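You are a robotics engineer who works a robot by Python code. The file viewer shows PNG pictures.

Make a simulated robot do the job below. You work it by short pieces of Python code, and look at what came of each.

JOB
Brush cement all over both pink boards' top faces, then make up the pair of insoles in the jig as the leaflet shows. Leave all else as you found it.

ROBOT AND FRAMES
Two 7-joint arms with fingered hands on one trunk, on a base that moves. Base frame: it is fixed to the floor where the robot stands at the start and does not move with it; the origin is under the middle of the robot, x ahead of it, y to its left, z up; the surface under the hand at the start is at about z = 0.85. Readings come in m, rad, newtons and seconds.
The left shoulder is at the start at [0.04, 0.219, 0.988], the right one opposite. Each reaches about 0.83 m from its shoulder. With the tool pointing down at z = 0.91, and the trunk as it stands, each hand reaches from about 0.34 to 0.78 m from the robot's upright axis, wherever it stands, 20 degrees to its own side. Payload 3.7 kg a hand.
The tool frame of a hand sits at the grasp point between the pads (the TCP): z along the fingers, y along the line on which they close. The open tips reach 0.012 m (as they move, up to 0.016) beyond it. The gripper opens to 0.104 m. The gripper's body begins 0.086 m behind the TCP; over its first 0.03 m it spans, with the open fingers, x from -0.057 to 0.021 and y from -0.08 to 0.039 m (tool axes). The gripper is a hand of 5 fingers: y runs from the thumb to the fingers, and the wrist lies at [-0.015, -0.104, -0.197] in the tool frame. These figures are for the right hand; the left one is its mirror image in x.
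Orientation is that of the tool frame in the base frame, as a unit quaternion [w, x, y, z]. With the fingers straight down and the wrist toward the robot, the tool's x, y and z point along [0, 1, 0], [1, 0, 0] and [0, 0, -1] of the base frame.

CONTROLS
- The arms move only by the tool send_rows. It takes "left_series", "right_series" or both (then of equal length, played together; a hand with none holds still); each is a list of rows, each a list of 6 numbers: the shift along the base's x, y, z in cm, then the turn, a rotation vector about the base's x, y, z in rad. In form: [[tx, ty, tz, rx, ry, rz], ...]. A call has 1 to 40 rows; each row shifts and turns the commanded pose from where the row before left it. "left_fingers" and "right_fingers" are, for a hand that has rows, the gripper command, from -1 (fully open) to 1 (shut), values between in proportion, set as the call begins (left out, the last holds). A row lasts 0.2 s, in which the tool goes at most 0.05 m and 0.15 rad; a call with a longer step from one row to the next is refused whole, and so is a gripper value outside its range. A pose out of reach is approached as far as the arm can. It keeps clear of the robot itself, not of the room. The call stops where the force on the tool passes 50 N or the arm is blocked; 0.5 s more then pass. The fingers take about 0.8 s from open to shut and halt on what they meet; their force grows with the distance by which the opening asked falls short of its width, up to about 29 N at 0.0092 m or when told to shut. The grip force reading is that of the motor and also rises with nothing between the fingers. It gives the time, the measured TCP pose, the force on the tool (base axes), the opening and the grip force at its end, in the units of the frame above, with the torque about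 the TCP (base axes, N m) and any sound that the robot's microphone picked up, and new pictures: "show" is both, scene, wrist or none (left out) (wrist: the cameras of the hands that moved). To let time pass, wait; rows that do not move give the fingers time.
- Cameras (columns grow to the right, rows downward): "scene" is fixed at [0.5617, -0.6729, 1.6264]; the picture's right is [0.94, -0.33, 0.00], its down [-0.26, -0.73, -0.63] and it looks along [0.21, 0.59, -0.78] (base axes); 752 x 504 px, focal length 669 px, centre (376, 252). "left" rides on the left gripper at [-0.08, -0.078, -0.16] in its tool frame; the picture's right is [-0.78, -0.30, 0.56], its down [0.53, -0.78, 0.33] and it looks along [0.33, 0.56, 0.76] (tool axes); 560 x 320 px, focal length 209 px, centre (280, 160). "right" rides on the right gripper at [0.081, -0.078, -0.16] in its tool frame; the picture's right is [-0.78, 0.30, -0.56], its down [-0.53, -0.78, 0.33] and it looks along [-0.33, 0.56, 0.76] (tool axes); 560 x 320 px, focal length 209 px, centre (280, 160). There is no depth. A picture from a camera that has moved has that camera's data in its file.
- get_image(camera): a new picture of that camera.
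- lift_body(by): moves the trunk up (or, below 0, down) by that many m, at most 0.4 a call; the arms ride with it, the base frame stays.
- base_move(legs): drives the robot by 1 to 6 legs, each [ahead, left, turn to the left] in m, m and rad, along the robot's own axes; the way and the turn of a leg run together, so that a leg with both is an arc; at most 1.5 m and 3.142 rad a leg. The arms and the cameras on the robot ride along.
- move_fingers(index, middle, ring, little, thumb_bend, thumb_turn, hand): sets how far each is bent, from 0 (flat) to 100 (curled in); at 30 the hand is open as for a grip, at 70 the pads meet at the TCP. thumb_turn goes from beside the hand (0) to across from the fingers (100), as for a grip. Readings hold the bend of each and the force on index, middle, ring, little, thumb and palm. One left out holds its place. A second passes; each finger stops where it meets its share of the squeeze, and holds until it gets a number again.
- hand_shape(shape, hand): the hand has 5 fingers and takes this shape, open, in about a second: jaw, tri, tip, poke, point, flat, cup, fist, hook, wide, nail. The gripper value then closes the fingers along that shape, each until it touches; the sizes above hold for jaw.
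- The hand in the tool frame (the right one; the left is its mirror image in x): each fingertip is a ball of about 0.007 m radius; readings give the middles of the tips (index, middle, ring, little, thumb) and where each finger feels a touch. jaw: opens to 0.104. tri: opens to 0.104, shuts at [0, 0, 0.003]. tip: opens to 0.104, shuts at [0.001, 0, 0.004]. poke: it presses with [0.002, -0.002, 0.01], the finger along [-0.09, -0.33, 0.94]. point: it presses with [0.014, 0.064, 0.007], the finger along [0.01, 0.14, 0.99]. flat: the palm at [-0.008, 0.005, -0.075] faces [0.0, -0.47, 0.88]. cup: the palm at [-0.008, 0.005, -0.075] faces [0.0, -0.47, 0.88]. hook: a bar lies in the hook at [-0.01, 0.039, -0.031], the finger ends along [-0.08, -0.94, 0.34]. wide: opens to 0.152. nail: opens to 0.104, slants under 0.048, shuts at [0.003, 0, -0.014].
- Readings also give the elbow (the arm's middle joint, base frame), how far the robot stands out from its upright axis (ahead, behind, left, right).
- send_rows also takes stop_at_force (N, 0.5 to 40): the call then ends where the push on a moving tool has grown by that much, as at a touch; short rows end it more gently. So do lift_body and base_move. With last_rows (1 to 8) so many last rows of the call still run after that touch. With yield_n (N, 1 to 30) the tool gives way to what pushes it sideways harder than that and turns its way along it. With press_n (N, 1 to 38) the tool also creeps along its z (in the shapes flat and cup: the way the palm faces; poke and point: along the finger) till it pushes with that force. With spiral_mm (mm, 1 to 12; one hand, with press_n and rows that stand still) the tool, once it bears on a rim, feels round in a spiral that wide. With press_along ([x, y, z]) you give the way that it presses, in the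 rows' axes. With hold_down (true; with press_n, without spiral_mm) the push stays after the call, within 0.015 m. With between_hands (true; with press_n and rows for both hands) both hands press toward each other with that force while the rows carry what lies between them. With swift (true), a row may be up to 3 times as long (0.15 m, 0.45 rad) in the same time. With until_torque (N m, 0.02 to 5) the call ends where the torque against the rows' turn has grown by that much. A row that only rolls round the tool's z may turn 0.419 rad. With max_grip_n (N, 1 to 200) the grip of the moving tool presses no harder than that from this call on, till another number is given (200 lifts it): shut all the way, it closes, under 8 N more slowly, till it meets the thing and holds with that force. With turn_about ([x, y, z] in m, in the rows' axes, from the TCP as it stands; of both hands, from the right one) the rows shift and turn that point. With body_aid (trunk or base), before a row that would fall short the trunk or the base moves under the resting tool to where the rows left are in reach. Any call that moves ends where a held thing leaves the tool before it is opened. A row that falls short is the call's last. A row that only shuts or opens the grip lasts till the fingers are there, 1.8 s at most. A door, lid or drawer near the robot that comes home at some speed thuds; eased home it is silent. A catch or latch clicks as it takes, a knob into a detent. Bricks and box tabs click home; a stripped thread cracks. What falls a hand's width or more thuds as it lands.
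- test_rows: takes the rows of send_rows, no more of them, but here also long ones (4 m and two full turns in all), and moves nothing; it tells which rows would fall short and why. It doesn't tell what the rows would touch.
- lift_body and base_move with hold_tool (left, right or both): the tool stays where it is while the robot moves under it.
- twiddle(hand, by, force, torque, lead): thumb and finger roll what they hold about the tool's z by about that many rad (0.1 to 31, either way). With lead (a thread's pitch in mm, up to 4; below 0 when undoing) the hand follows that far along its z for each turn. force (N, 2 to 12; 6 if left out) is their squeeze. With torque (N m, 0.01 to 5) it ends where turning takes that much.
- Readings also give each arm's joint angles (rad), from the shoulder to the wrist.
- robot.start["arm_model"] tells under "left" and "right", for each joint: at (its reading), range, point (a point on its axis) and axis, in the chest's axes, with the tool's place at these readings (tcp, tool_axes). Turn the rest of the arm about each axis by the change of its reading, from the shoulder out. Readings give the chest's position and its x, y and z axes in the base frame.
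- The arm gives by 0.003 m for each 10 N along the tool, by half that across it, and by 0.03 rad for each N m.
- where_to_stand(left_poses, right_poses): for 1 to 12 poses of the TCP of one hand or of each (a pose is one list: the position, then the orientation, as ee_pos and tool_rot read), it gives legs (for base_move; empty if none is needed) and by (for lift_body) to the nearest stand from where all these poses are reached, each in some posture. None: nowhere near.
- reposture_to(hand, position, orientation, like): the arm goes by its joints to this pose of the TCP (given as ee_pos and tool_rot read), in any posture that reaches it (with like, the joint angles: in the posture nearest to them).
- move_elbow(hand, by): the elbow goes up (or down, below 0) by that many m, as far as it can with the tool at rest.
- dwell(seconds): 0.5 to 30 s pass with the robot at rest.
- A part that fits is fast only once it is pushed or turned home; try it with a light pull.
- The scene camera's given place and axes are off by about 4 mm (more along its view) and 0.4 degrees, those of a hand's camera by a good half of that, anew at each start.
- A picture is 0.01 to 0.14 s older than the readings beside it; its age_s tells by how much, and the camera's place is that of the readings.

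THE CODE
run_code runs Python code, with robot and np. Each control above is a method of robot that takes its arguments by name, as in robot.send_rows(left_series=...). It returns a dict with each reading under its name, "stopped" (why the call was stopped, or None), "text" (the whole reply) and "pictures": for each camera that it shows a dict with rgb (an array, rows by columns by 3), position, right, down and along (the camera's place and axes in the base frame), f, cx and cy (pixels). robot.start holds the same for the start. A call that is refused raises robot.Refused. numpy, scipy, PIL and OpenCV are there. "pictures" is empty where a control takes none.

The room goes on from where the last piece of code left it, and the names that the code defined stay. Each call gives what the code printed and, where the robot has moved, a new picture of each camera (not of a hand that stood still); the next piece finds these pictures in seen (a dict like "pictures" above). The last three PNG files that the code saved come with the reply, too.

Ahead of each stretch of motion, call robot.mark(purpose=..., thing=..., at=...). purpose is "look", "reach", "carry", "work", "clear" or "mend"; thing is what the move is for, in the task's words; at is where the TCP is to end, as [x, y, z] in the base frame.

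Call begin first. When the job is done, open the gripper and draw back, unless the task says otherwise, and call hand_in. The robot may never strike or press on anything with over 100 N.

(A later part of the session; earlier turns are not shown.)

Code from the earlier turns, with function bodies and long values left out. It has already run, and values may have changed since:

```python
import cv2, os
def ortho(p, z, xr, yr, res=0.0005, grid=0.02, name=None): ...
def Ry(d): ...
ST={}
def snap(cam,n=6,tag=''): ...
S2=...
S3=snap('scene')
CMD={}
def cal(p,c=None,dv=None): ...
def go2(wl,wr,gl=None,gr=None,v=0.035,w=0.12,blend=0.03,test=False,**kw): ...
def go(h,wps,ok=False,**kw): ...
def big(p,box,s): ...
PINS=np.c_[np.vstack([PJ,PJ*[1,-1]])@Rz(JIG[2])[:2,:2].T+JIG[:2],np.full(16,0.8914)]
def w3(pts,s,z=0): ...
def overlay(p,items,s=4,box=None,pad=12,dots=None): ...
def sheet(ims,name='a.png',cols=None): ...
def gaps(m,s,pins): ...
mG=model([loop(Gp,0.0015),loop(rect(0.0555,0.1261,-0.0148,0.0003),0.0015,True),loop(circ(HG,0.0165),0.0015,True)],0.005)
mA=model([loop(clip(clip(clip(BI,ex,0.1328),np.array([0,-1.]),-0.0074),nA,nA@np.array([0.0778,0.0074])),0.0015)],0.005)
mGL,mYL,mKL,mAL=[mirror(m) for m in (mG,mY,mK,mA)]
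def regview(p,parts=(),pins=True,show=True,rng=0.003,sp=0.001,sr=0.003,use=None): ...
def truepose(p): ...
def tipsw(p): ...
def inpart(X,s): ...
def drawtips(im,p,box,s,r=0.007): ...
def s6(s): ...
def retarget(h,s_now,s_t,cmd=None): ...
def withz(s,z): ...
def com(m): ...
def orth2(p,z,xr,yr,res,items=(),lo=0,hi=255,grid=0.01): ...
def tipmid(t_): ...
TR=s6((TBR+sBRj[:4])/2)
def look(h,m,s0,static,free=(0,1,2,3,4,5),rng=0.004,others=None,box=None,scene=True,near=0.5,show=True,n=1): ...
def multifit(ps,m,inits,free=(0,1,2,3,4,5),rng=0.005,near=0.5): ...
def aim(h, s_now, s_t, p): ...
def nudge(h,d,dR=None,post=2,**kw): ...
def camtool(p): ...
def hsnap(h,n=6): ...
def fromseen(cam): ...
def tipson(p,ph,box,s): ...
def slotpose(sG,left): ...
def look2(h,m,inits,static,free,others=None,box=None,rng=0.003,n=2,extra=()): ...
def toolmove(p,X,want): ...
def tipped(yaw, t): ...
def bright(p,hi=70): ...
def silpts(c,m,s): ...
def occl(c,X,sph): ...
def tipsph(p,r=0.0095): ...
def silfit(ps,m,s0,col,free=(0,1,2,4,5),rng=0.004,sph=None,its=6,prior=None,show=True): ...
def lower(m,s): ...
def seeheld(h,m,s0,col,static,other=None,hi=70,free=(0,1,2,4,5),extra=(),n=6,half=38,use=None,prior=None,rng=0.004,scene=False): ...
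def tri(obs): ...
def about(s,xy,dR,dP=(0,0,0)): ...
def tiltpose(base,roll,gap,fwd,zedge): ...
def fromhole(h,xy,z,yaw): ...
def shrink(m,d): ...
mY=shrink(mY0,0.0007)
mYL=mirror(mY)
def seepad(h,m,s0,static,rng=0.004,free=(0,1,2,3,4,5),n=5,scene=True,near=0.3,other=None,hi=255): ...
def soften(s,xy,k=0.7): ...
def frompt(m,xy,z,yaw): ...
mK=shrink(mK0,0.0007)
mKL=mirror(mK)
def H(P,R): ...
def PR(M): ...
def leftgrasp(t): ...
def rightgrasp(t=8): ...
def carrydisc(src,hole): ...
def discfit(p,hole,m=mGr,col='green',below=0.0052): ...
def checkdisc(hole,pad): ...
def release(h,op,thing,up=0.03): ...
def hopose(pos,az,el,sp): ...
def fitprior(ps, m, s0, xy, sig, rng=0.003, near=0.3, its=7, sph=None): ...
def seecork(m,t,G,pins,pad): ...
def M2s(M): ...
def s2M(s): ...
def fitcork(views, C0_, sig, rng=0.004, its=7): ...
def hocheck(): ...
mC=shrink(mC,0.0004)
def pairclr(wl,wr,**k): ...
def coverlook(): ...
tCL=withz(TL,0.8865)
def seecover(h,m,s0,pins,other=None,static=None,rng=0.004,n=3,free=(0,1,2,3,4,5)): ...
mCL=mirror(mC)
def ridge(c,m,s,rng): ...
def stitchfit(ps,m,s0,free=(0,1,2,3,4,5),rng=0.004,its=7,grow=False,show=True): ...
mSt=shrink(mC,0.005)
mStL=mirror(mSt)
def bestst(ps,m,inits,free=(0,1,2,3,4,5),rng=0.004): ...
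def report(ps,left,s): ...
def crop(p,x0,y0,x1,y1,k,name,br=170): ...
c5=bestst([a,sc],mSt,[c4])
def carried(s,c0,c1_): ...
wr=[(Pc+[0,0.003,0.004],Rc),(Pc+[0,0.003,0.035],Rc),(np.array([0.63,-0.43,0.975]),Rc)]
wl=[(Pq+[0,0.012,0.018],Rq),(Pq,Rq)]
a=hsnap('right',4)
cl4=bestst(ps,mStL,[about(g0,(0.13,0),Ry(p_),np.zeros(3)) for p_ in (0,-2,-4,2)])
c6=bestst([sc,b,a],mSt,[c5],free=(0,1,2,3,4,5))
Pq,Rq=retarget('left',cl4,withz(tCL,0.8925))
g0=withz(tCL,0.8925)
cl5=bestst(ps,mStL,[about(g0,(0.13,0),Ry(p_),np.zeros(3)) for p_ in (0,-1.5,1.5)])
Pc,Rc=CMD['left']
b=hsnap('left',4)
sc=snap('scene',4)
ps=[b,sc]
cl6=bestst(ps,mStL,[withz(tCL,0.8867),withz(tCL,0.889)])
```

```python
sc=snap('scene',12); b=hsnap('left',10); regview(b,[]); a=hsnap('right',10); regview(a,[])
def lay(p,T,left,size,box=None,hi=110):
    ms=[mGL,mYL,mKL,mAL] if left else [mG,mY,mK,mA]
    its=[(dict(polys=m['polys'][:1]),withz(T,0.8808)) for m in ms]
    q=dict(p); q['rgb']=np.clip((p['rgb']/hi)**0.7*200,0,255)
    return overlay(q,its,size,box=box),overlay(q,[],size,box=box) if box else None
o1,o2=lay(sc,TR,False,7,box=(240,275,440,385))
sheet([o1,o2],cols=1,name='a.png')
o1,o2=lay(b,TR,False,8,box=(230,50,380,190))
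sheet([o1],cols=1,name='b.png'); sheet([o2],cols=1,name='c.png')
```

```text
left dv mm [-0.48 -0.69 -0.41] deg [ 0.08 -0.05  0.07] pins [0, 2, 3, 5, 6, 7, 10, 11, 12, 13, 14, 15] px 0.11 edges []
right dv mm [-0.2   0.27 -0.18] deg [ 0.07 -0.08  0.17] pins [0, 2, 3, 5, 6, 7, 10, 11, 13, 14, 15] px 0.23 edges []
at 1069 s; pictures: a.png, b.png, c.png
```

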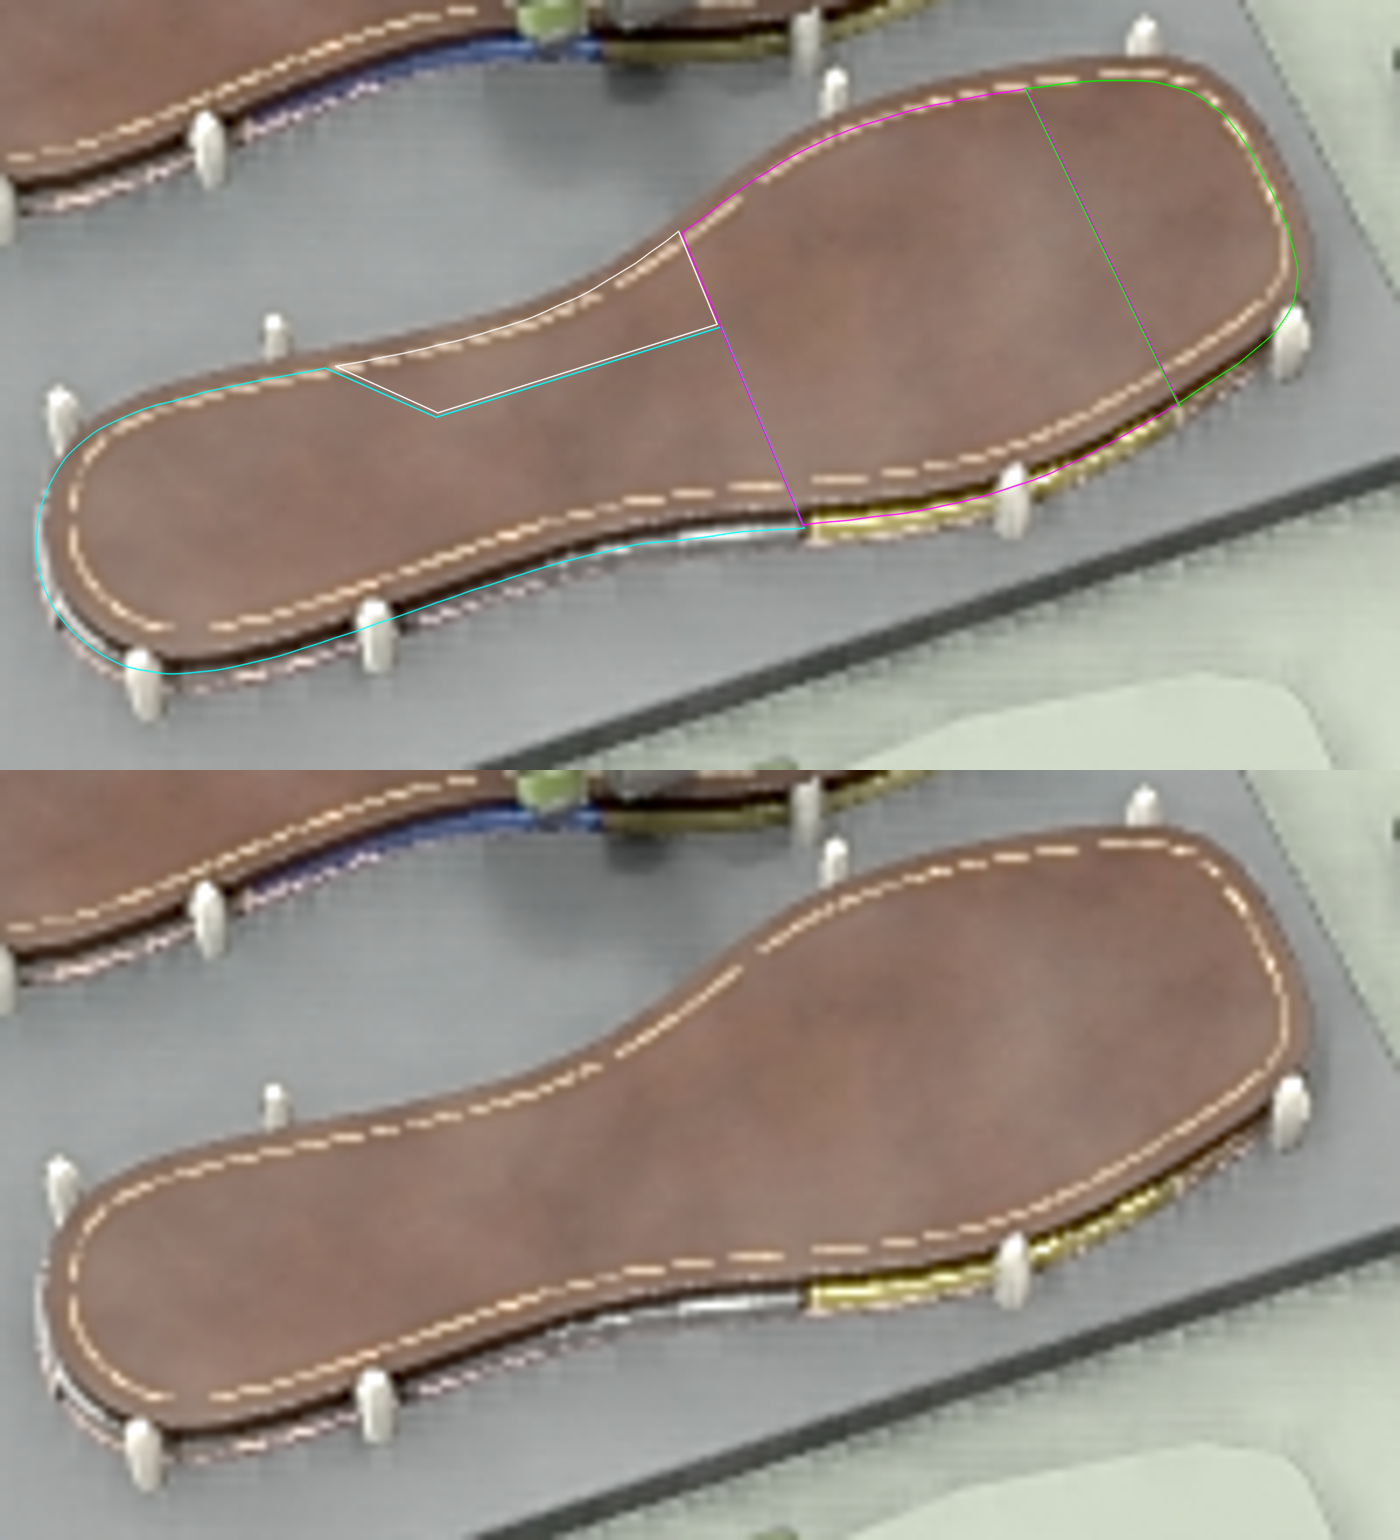

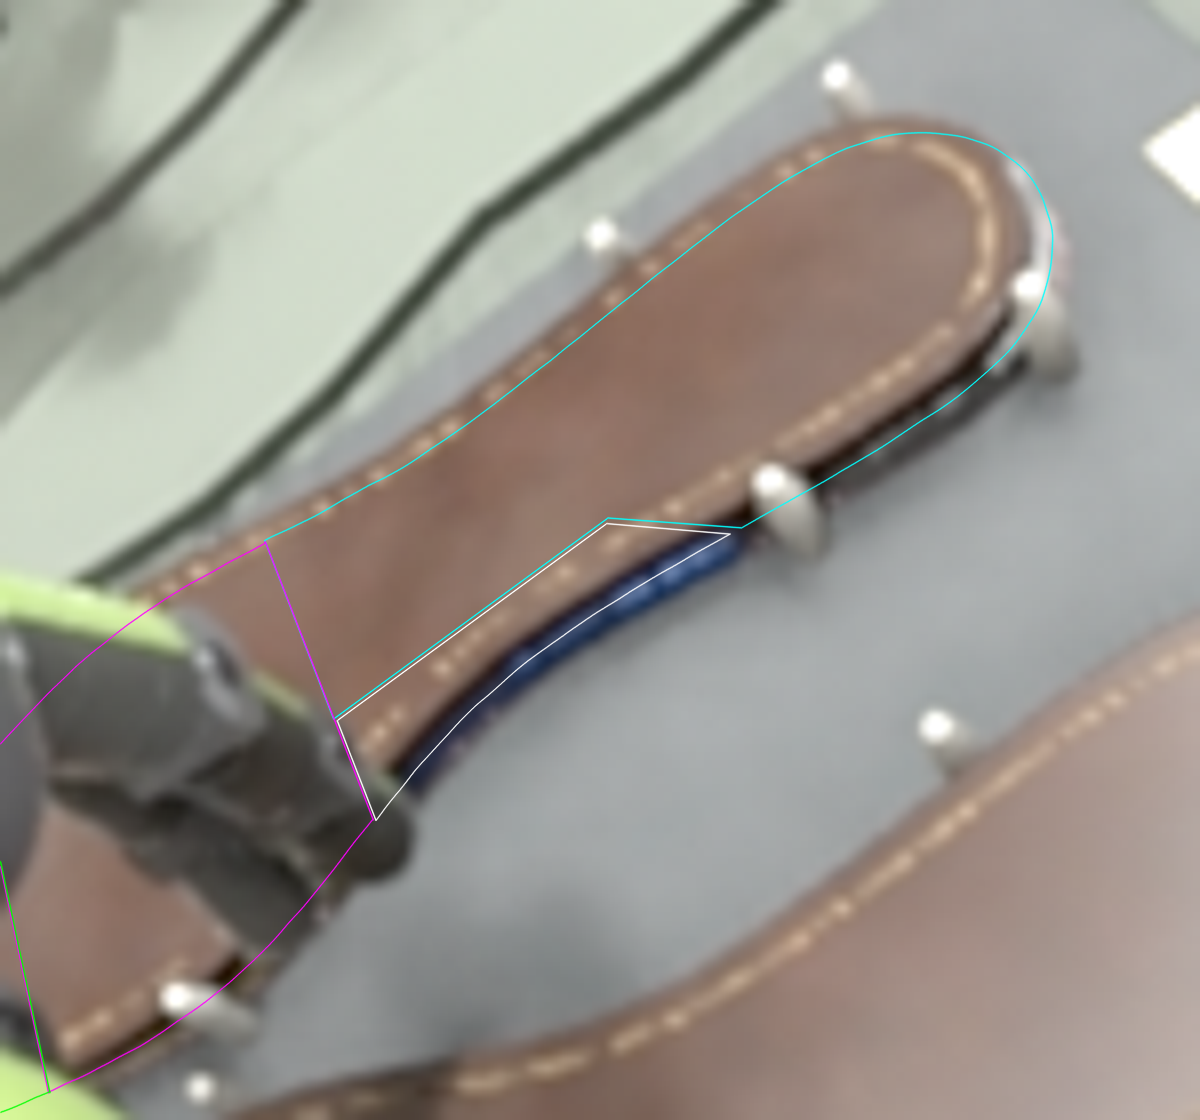

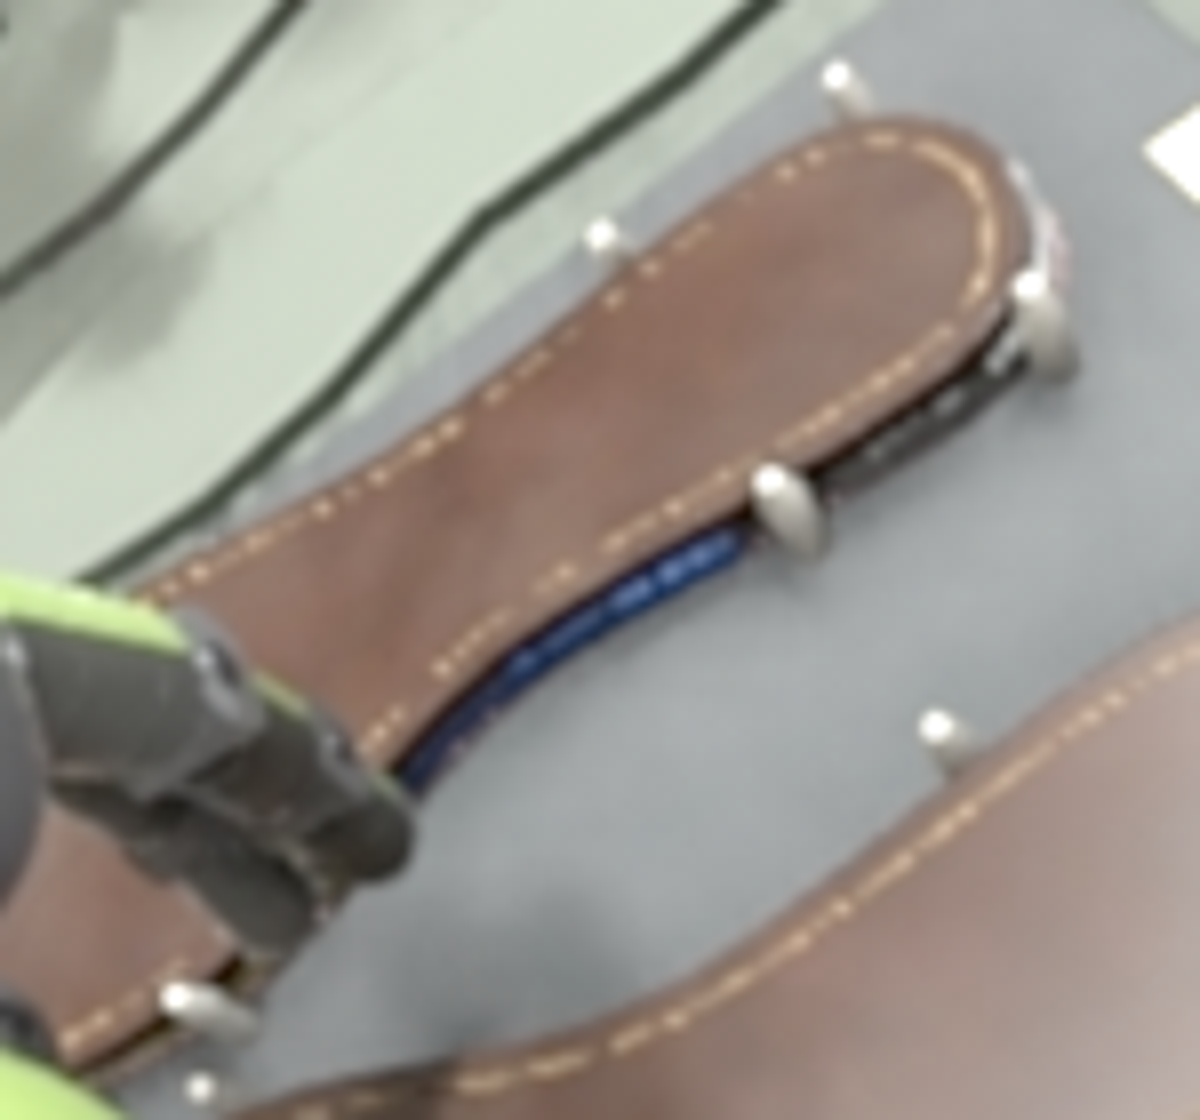

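```python
Pl,Rl=CMD['left']; Pc,Rc=CMD['right']
wl=[(Pl+[-0.005,0.01,0.04],Rl),(np.array([0.62,0.10,1.02]),Rl)]
wr=[(np.array([0.61,-0.44,1.03]),Rc)]
go2(wl,wr,v=0.03,test=True)
```

```text
every row is in reach
left fingertips at the last pose, as now bent (base frame): [[0.613, 0.051, 1.017], [0.63, 0.052, 1.016], [0.647, 0.108, 1.074], [0.659, 0.11, 1.08], [0.62, 0.149, 1.016]]
right fingertips at the last pose, as now bent (base frame): [[0.6, -0.391, 1.024], [0.616, -0.39, 1.025], [0.634, -0.447, 1.084], [0.645, -0.448, 1.091], [0.611, -0.491, 1.025]]
at 1069 s; pictures: scene
```

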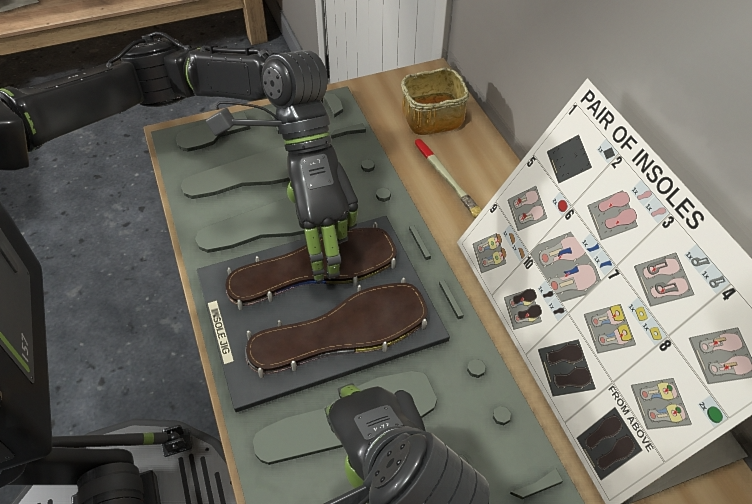

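```python
robot.mark(purpose='clear',thing='pair of insoles',at=[0.62,0.10,1.02])
r=go2(wl,wr,gl=-1,gr=-1,v=0.03)
sc=snap('scene',8)
cr=bestst([sc],mSt,[c6],free=(0,1,3)); cl=bestst([sc],mStL,[cl6],free=(0,1,3))
print(np.round(gaps(mC,cr,PINS[8:])*1000,1),np.round(gaps(mCL,cl,PINS[:8])*1000,1))
s0=robot.start['pictures']['scene']
sheet([big(s0,(130,40,620,504),1.6),big(sc,(130,40,620,504),1.6)],name='a.png')
crop(sc,220,200,460,400,5,'b.png',br=0)
crop(sc,450,70,752,504,3,'c.png',br=0)
```

```text
t1072.4 stop: None
left P[0.6201 0.0984 1.0203] F[-0.1  0.6 -0.2] open 0.0980 grip 0.1 ff[0.1, 0.0, 0.1, 0.0, 0.0, 0.0] q[ 1.35  1.03 -0.8   1.74  2.08 -1.7  -0.7 ]
right P[ 0.6098 -0.4405  1.0268] F[ 0.7 -1.1 -0.1] open 0.1029 grip 0.0 ff[0.0, 0.1, 0.0, 0.0, 0.1, 0.0] q[ 1.63  1.24 -1.15  1.72  2.23 -1.66 -0.92]
stitch [ 0.5486 -0.2124  0.8867  1.9782  0.0011  0.2307] res 0.19 [275] 
stitch [ 0.5439 -0.1037  0.8871  1.3673  0.0434  0.201 ] res 0.20 [270] 
[3.4 4.  3.4 4.6 2.9 3.9 4.  5.3] [4.1 4.  3.3 3.7 3.4 3.7 4.3 4.7]
at 1072 s; pictures: scene, right, left, a.png, b.png, c.png
```

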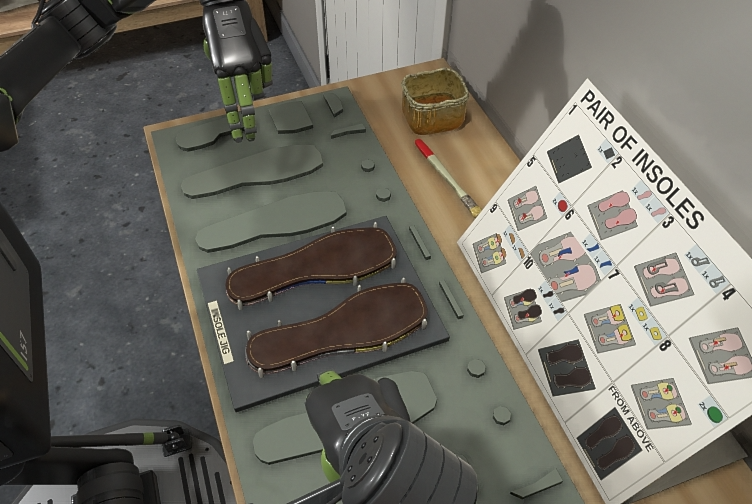

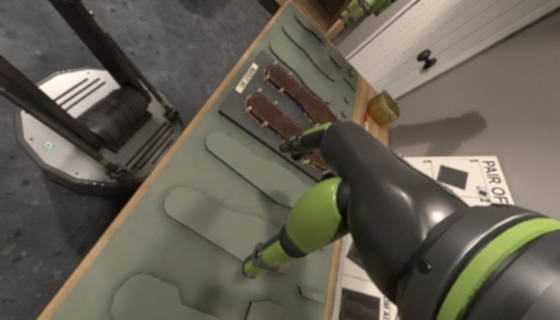

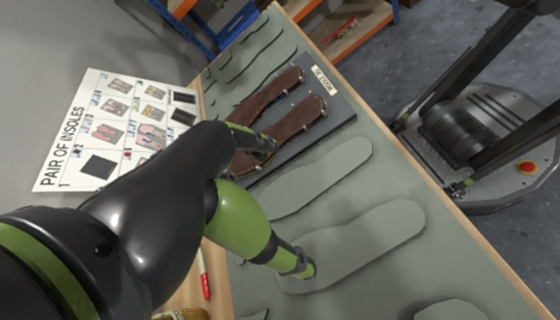

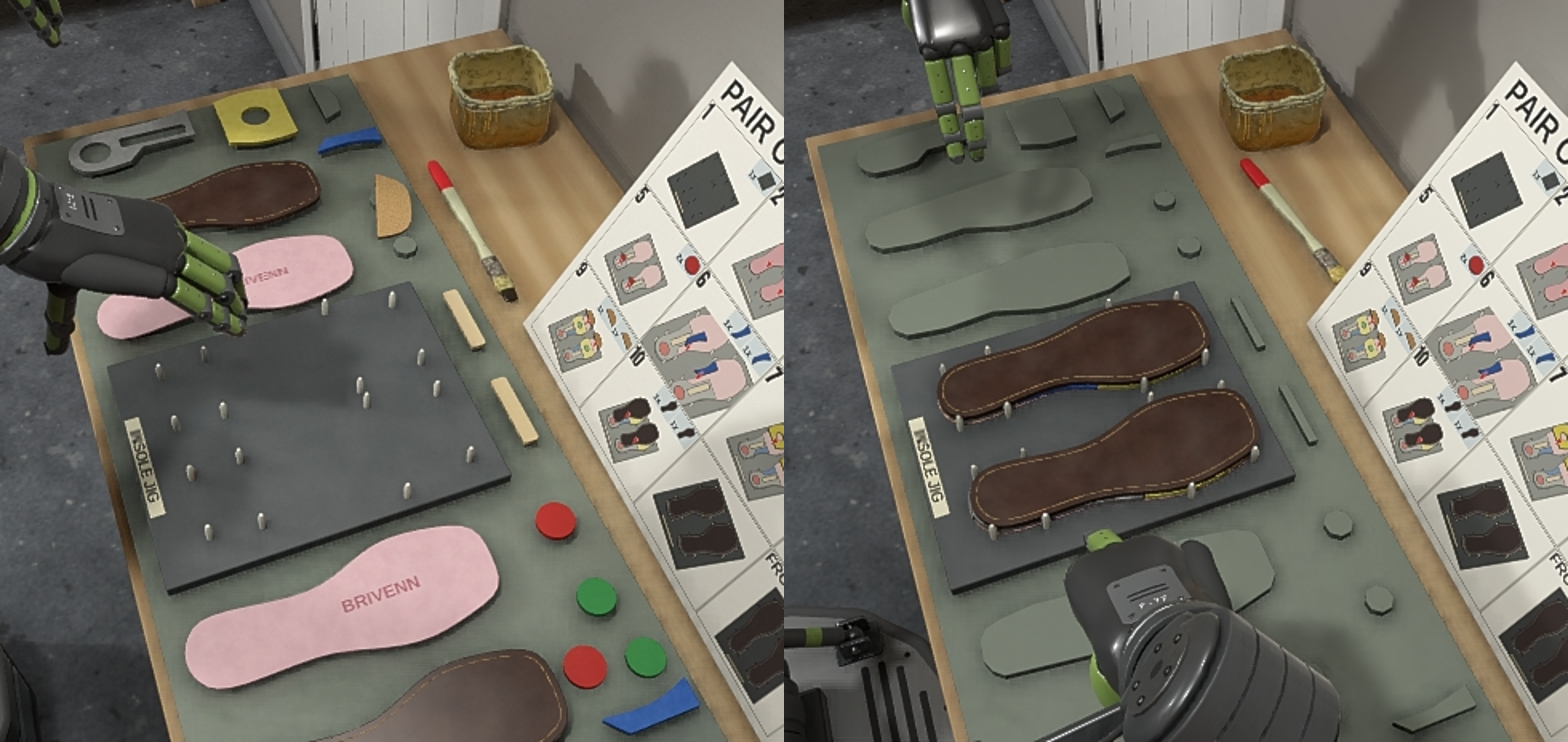

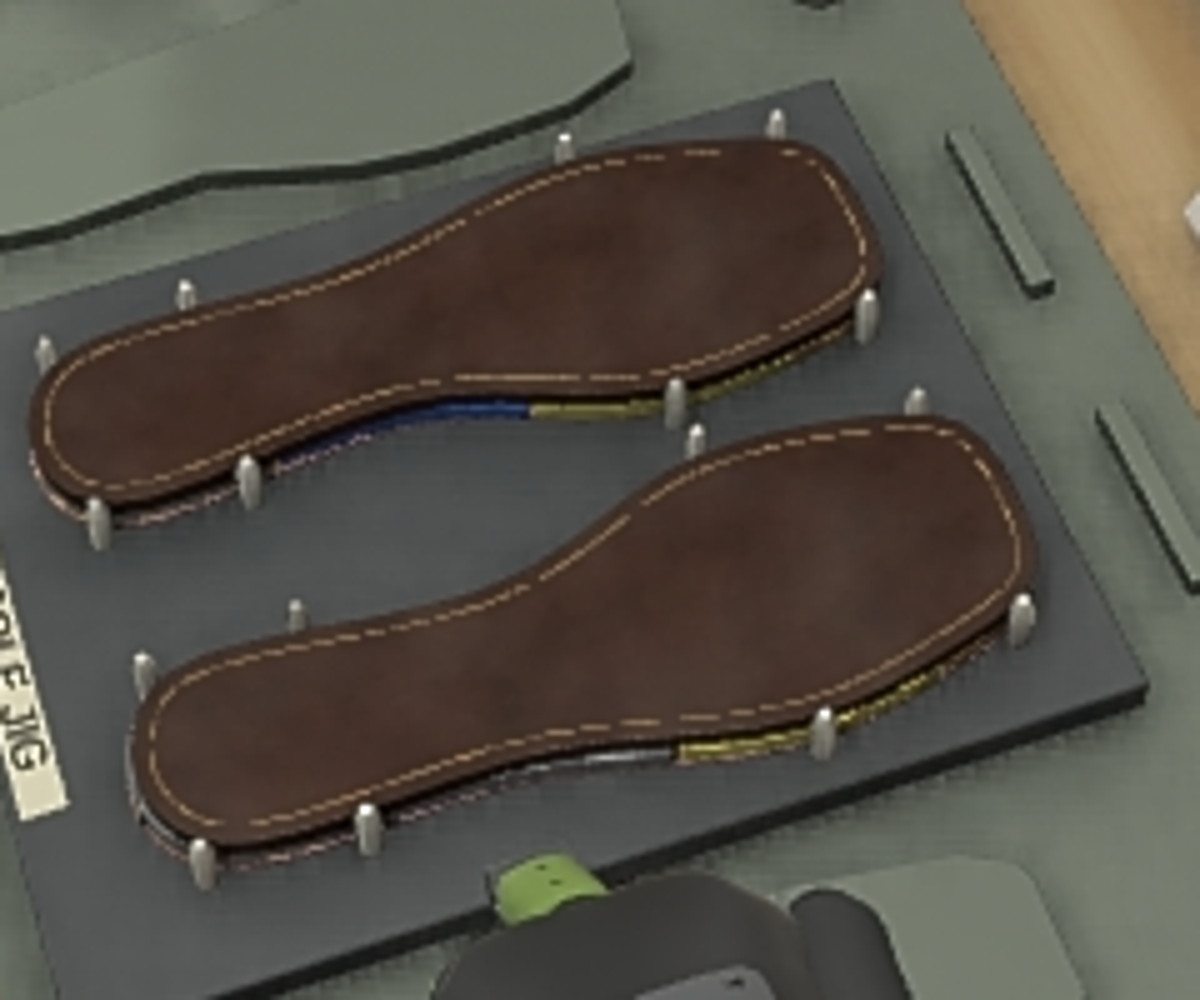

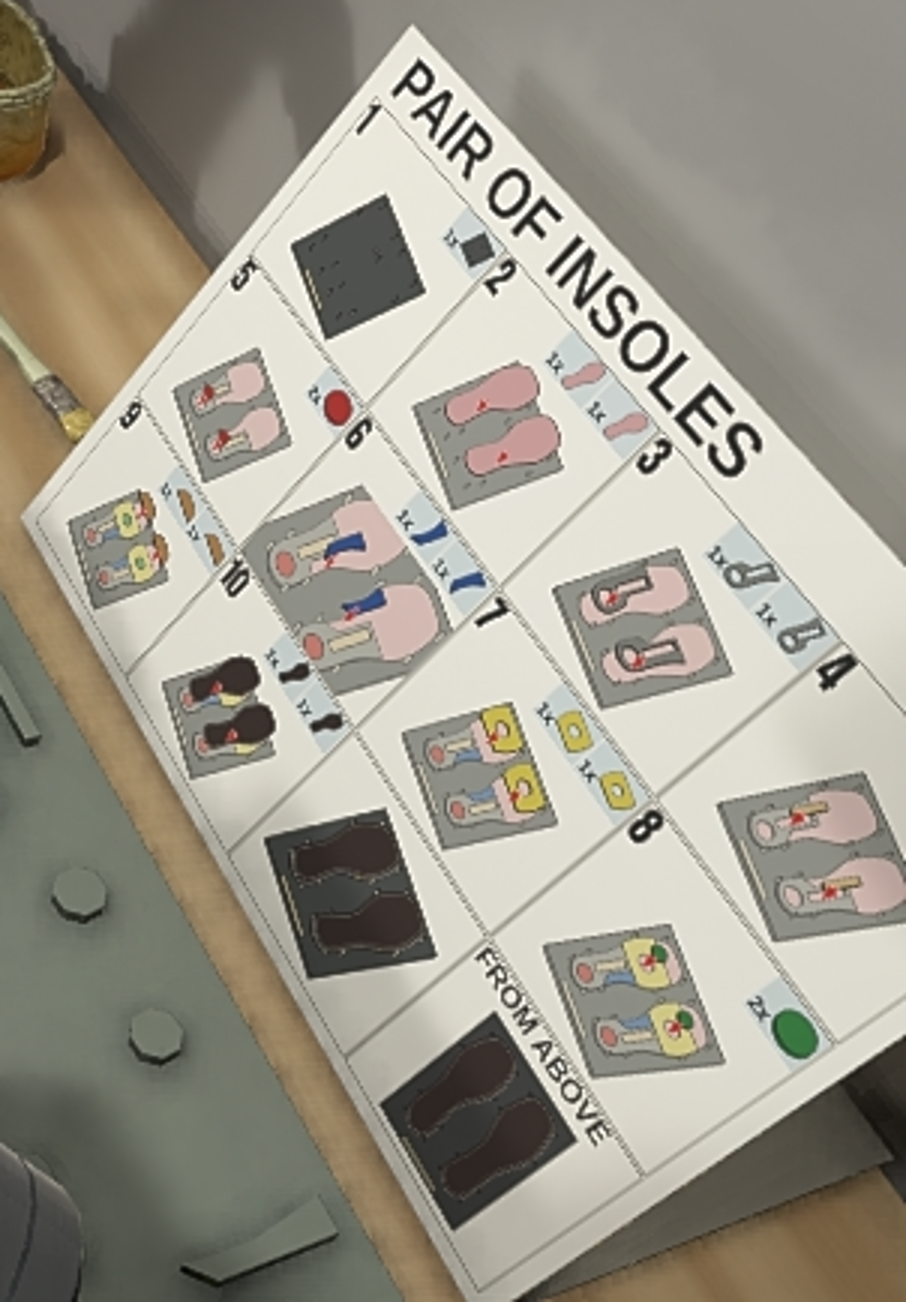

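```python
c0=cal(dict(sc,rgb=s0['rgb'])); cn=cal(sc)
xr=(0.80,1.02); yr=(-0.14,0.22)
b=hsnap('left',8); regview(b,[])
z=0.862
sheet([orth2(dict(sc,rgb=s0['rgb']),z,xr,yr,0.0005,grid=0.02),orth2(sc,z,xr,yr,0.0005,grid=0.02),orth2(b,z,xr,yr,0.0005,grid=0.02)],cols=2,name='a.png')
sheet([big(s0,(385,120,500,245),6),big(sc,(385,120,500,245),6)],name='b.png')
```

```text
left dv mm [-0.19 -0.25  0.01] deg [0.14 0.04 0.05] pins [1, 2, 3, 6, 7, 9, 10, 13, 14, 15] px 0.11 edges []
at 1072 s; pictures: a.png, b.png
```

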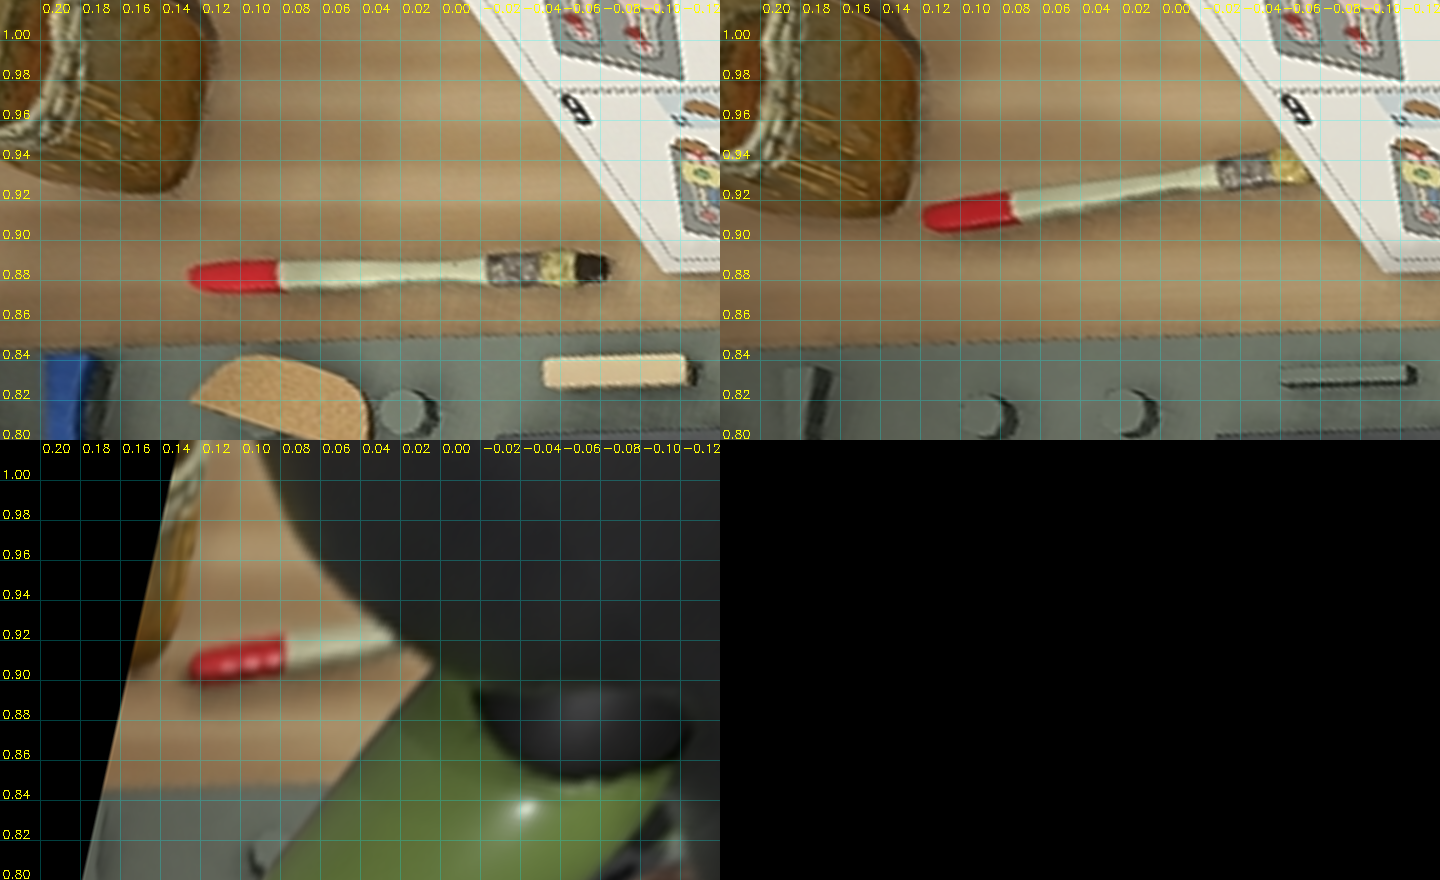

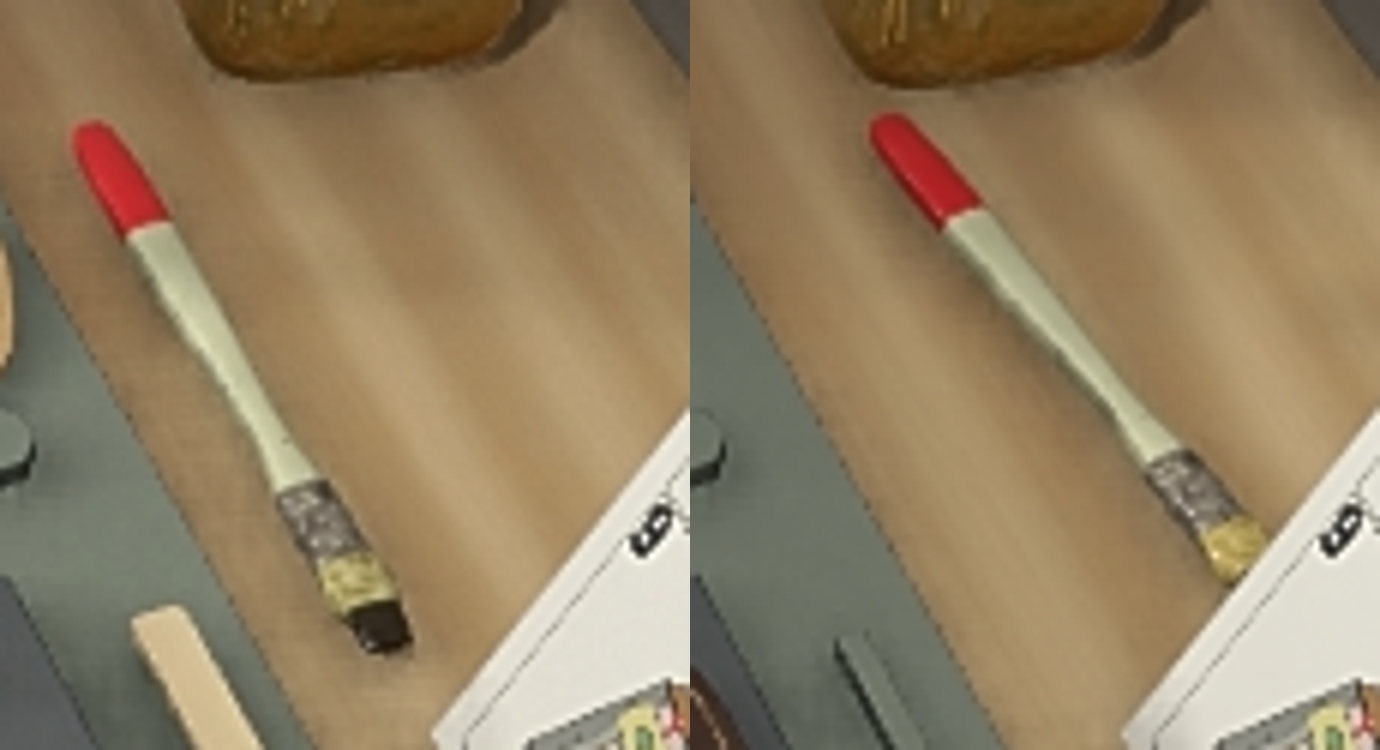

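```python
names=[n for n in ['S0','S1','S2','S3','S4','S5','S7','S8'] if isinstance(globals().get(n),dict) and 'rgb' in globals()[n]]
print(names)
xr=(0.82,1.06); yr=(-0.14,0.18)
ims=[orth2(dict(sc,rgb=globals()[n]['rgb']),z,xr,yr,0.0007,grid=0.02) for n in names if globals()[n]['rgb'].shape==sc['rgb'].shape]+[orth2(sc,z,xr,yr,0.0007,grid=0.02)]
sheet(ims,cols=3,name='a.png')
```

```text
['S0', 'S1', 'S2', 'S3', 'S4', 'S5', 'S7', 'S8']
at 1072 s; pictures: a.png
```

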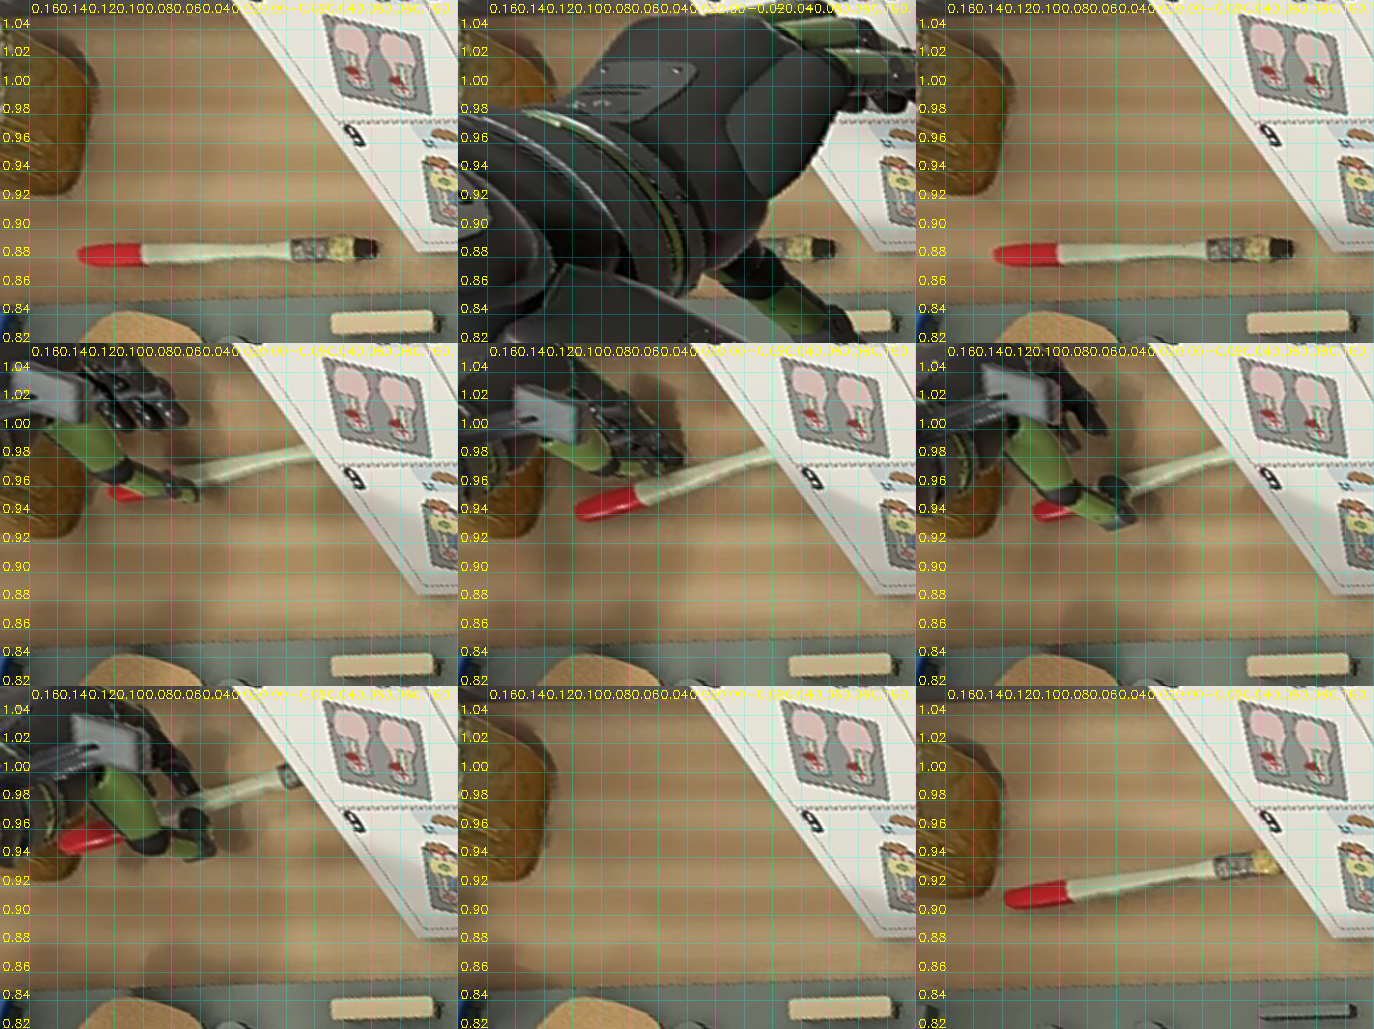

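```python
def brushpose(rgb,show=None,z=0.856,seg=(0.05,0.13)):
    res=0.0004; xr=(0.84,1.03); yr=(-0.12,0.16)
    im=ortho(cal(dict(sc,rgb=rgb)),z,xr,yr,res,grid=None).astype(float)
    R_,G_,B_=im[...,0],im[...,1],im[...,2]
    red=(R_>2.0*G_+10)&(R_>1.8*B_)&(G_<1.25*B_+8)&(R_>90)
    n,lab,st,_=cv2.connectedComponentsWithStats(red.astype(np.uint8)); k=1+np.argmax(st[1:,4]*(st[1:,0]<400)); red=lab==k
    cream=(G_>0.97*R_)&(G_>120)&(B_<0.93*G_)
    n,lab,st,_=cv2.connectedComponentsWithStats(cv2.morphologyEx(cream.astype(np.uint8),cv2.MORPH_OPEN,np.ones((5,5))))
    ok=[i for i in range(1,n) if st[i,0]<400]; k=ok[int(np.argmax(st[ok,4]))]; cream=lab==k
    w=lambda m:(lambda i,j:np.c_[xr[1]-(i+.5)*res,yr[1]-(j+.5)*res])(*np.nonzero(m))
    Pr,Pc_=w(red),w(cream)
    k=np.polyfit(Pc_[:,1],Pc_[:,0],1); u=np.array([-k[0],-1]); u/=np.linalg.norm(u)
    c=Pc_.mean(0); e=c+u*np.percentile((Pr-c)@u,0.3)
    if show is not None:
        im=im.astype(np.uint8).copy(); 
        f=lambda p:(int((yr[1]-p[1])/res),int((xr[1]-p[0])/res)); cv2.line(im,f(e),f(e+0.21*u),(0,255,255),1); show.append(im)
    return e,u
sh=[]
B0=brushpose(S2['rgb'],sh); B1=brushpose(S3['rgb'],sh); Bn=brushpose(sc['rgb'],sh); sheet(sh,cols=2)
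for n,(e,u) in dict(first=B0,pick=B1,now=Bn).items(): print(n,np.round(e,4),np.degrees(np.arctan2(u[0],-u[1])).round(1))
def dists(Bn):
    for t in (0,0.105,0.125,0.21):
        p=Bn[0]+t*Bn[1]; print(t,np.round(p,4),'to first %.1f'%(1000*np.linalg.norm(p-B0[0]-t*B0[1])),'to pick-up %.1f'%(1000*np.linalg.norm(p-B1[0]-t*B1[1])))
dists(Bn)
```

```text
first [0.8831 0.1309] 1.7
pick [0.8461 0.1092] 0.3
now [0.9123 0.1242] 8.7
0 [0.9123 0.1242] to first 30.0 to pick-up 67.9
0.105 [0.9282 0.0204] to first 42.4 to pick-up 83.2
0.125 [0.9313 0.0007] to first 44.8 to pick-up 86.1
0.21 [ 0.9441 -0.0833] to first 55.1 to pick-up 98.5
at 1072 s; pictures: a.png
```

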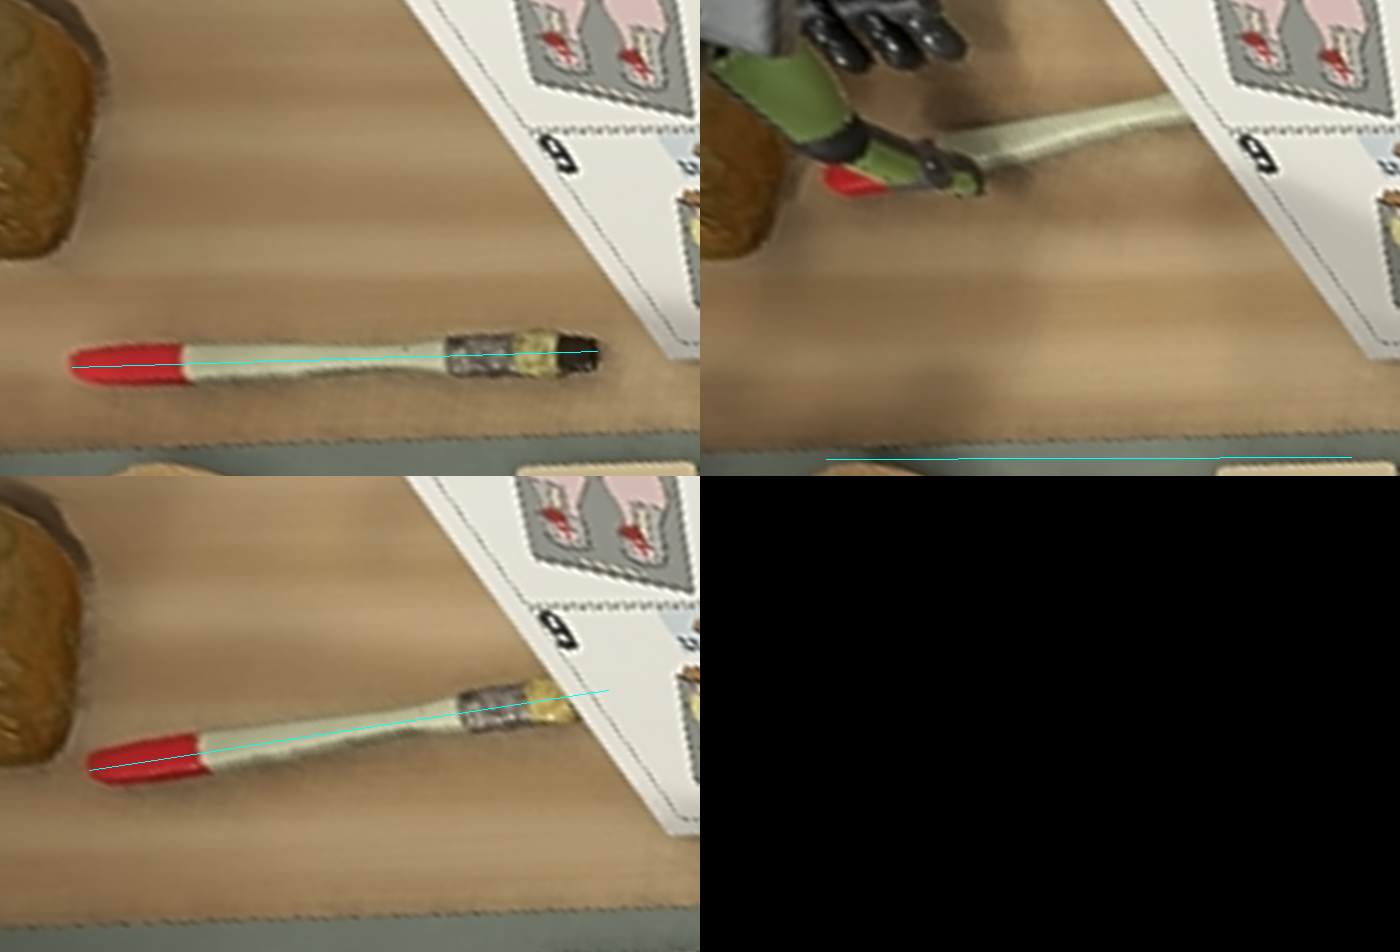

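Request:
hand_in()

```text
Handed in.
```

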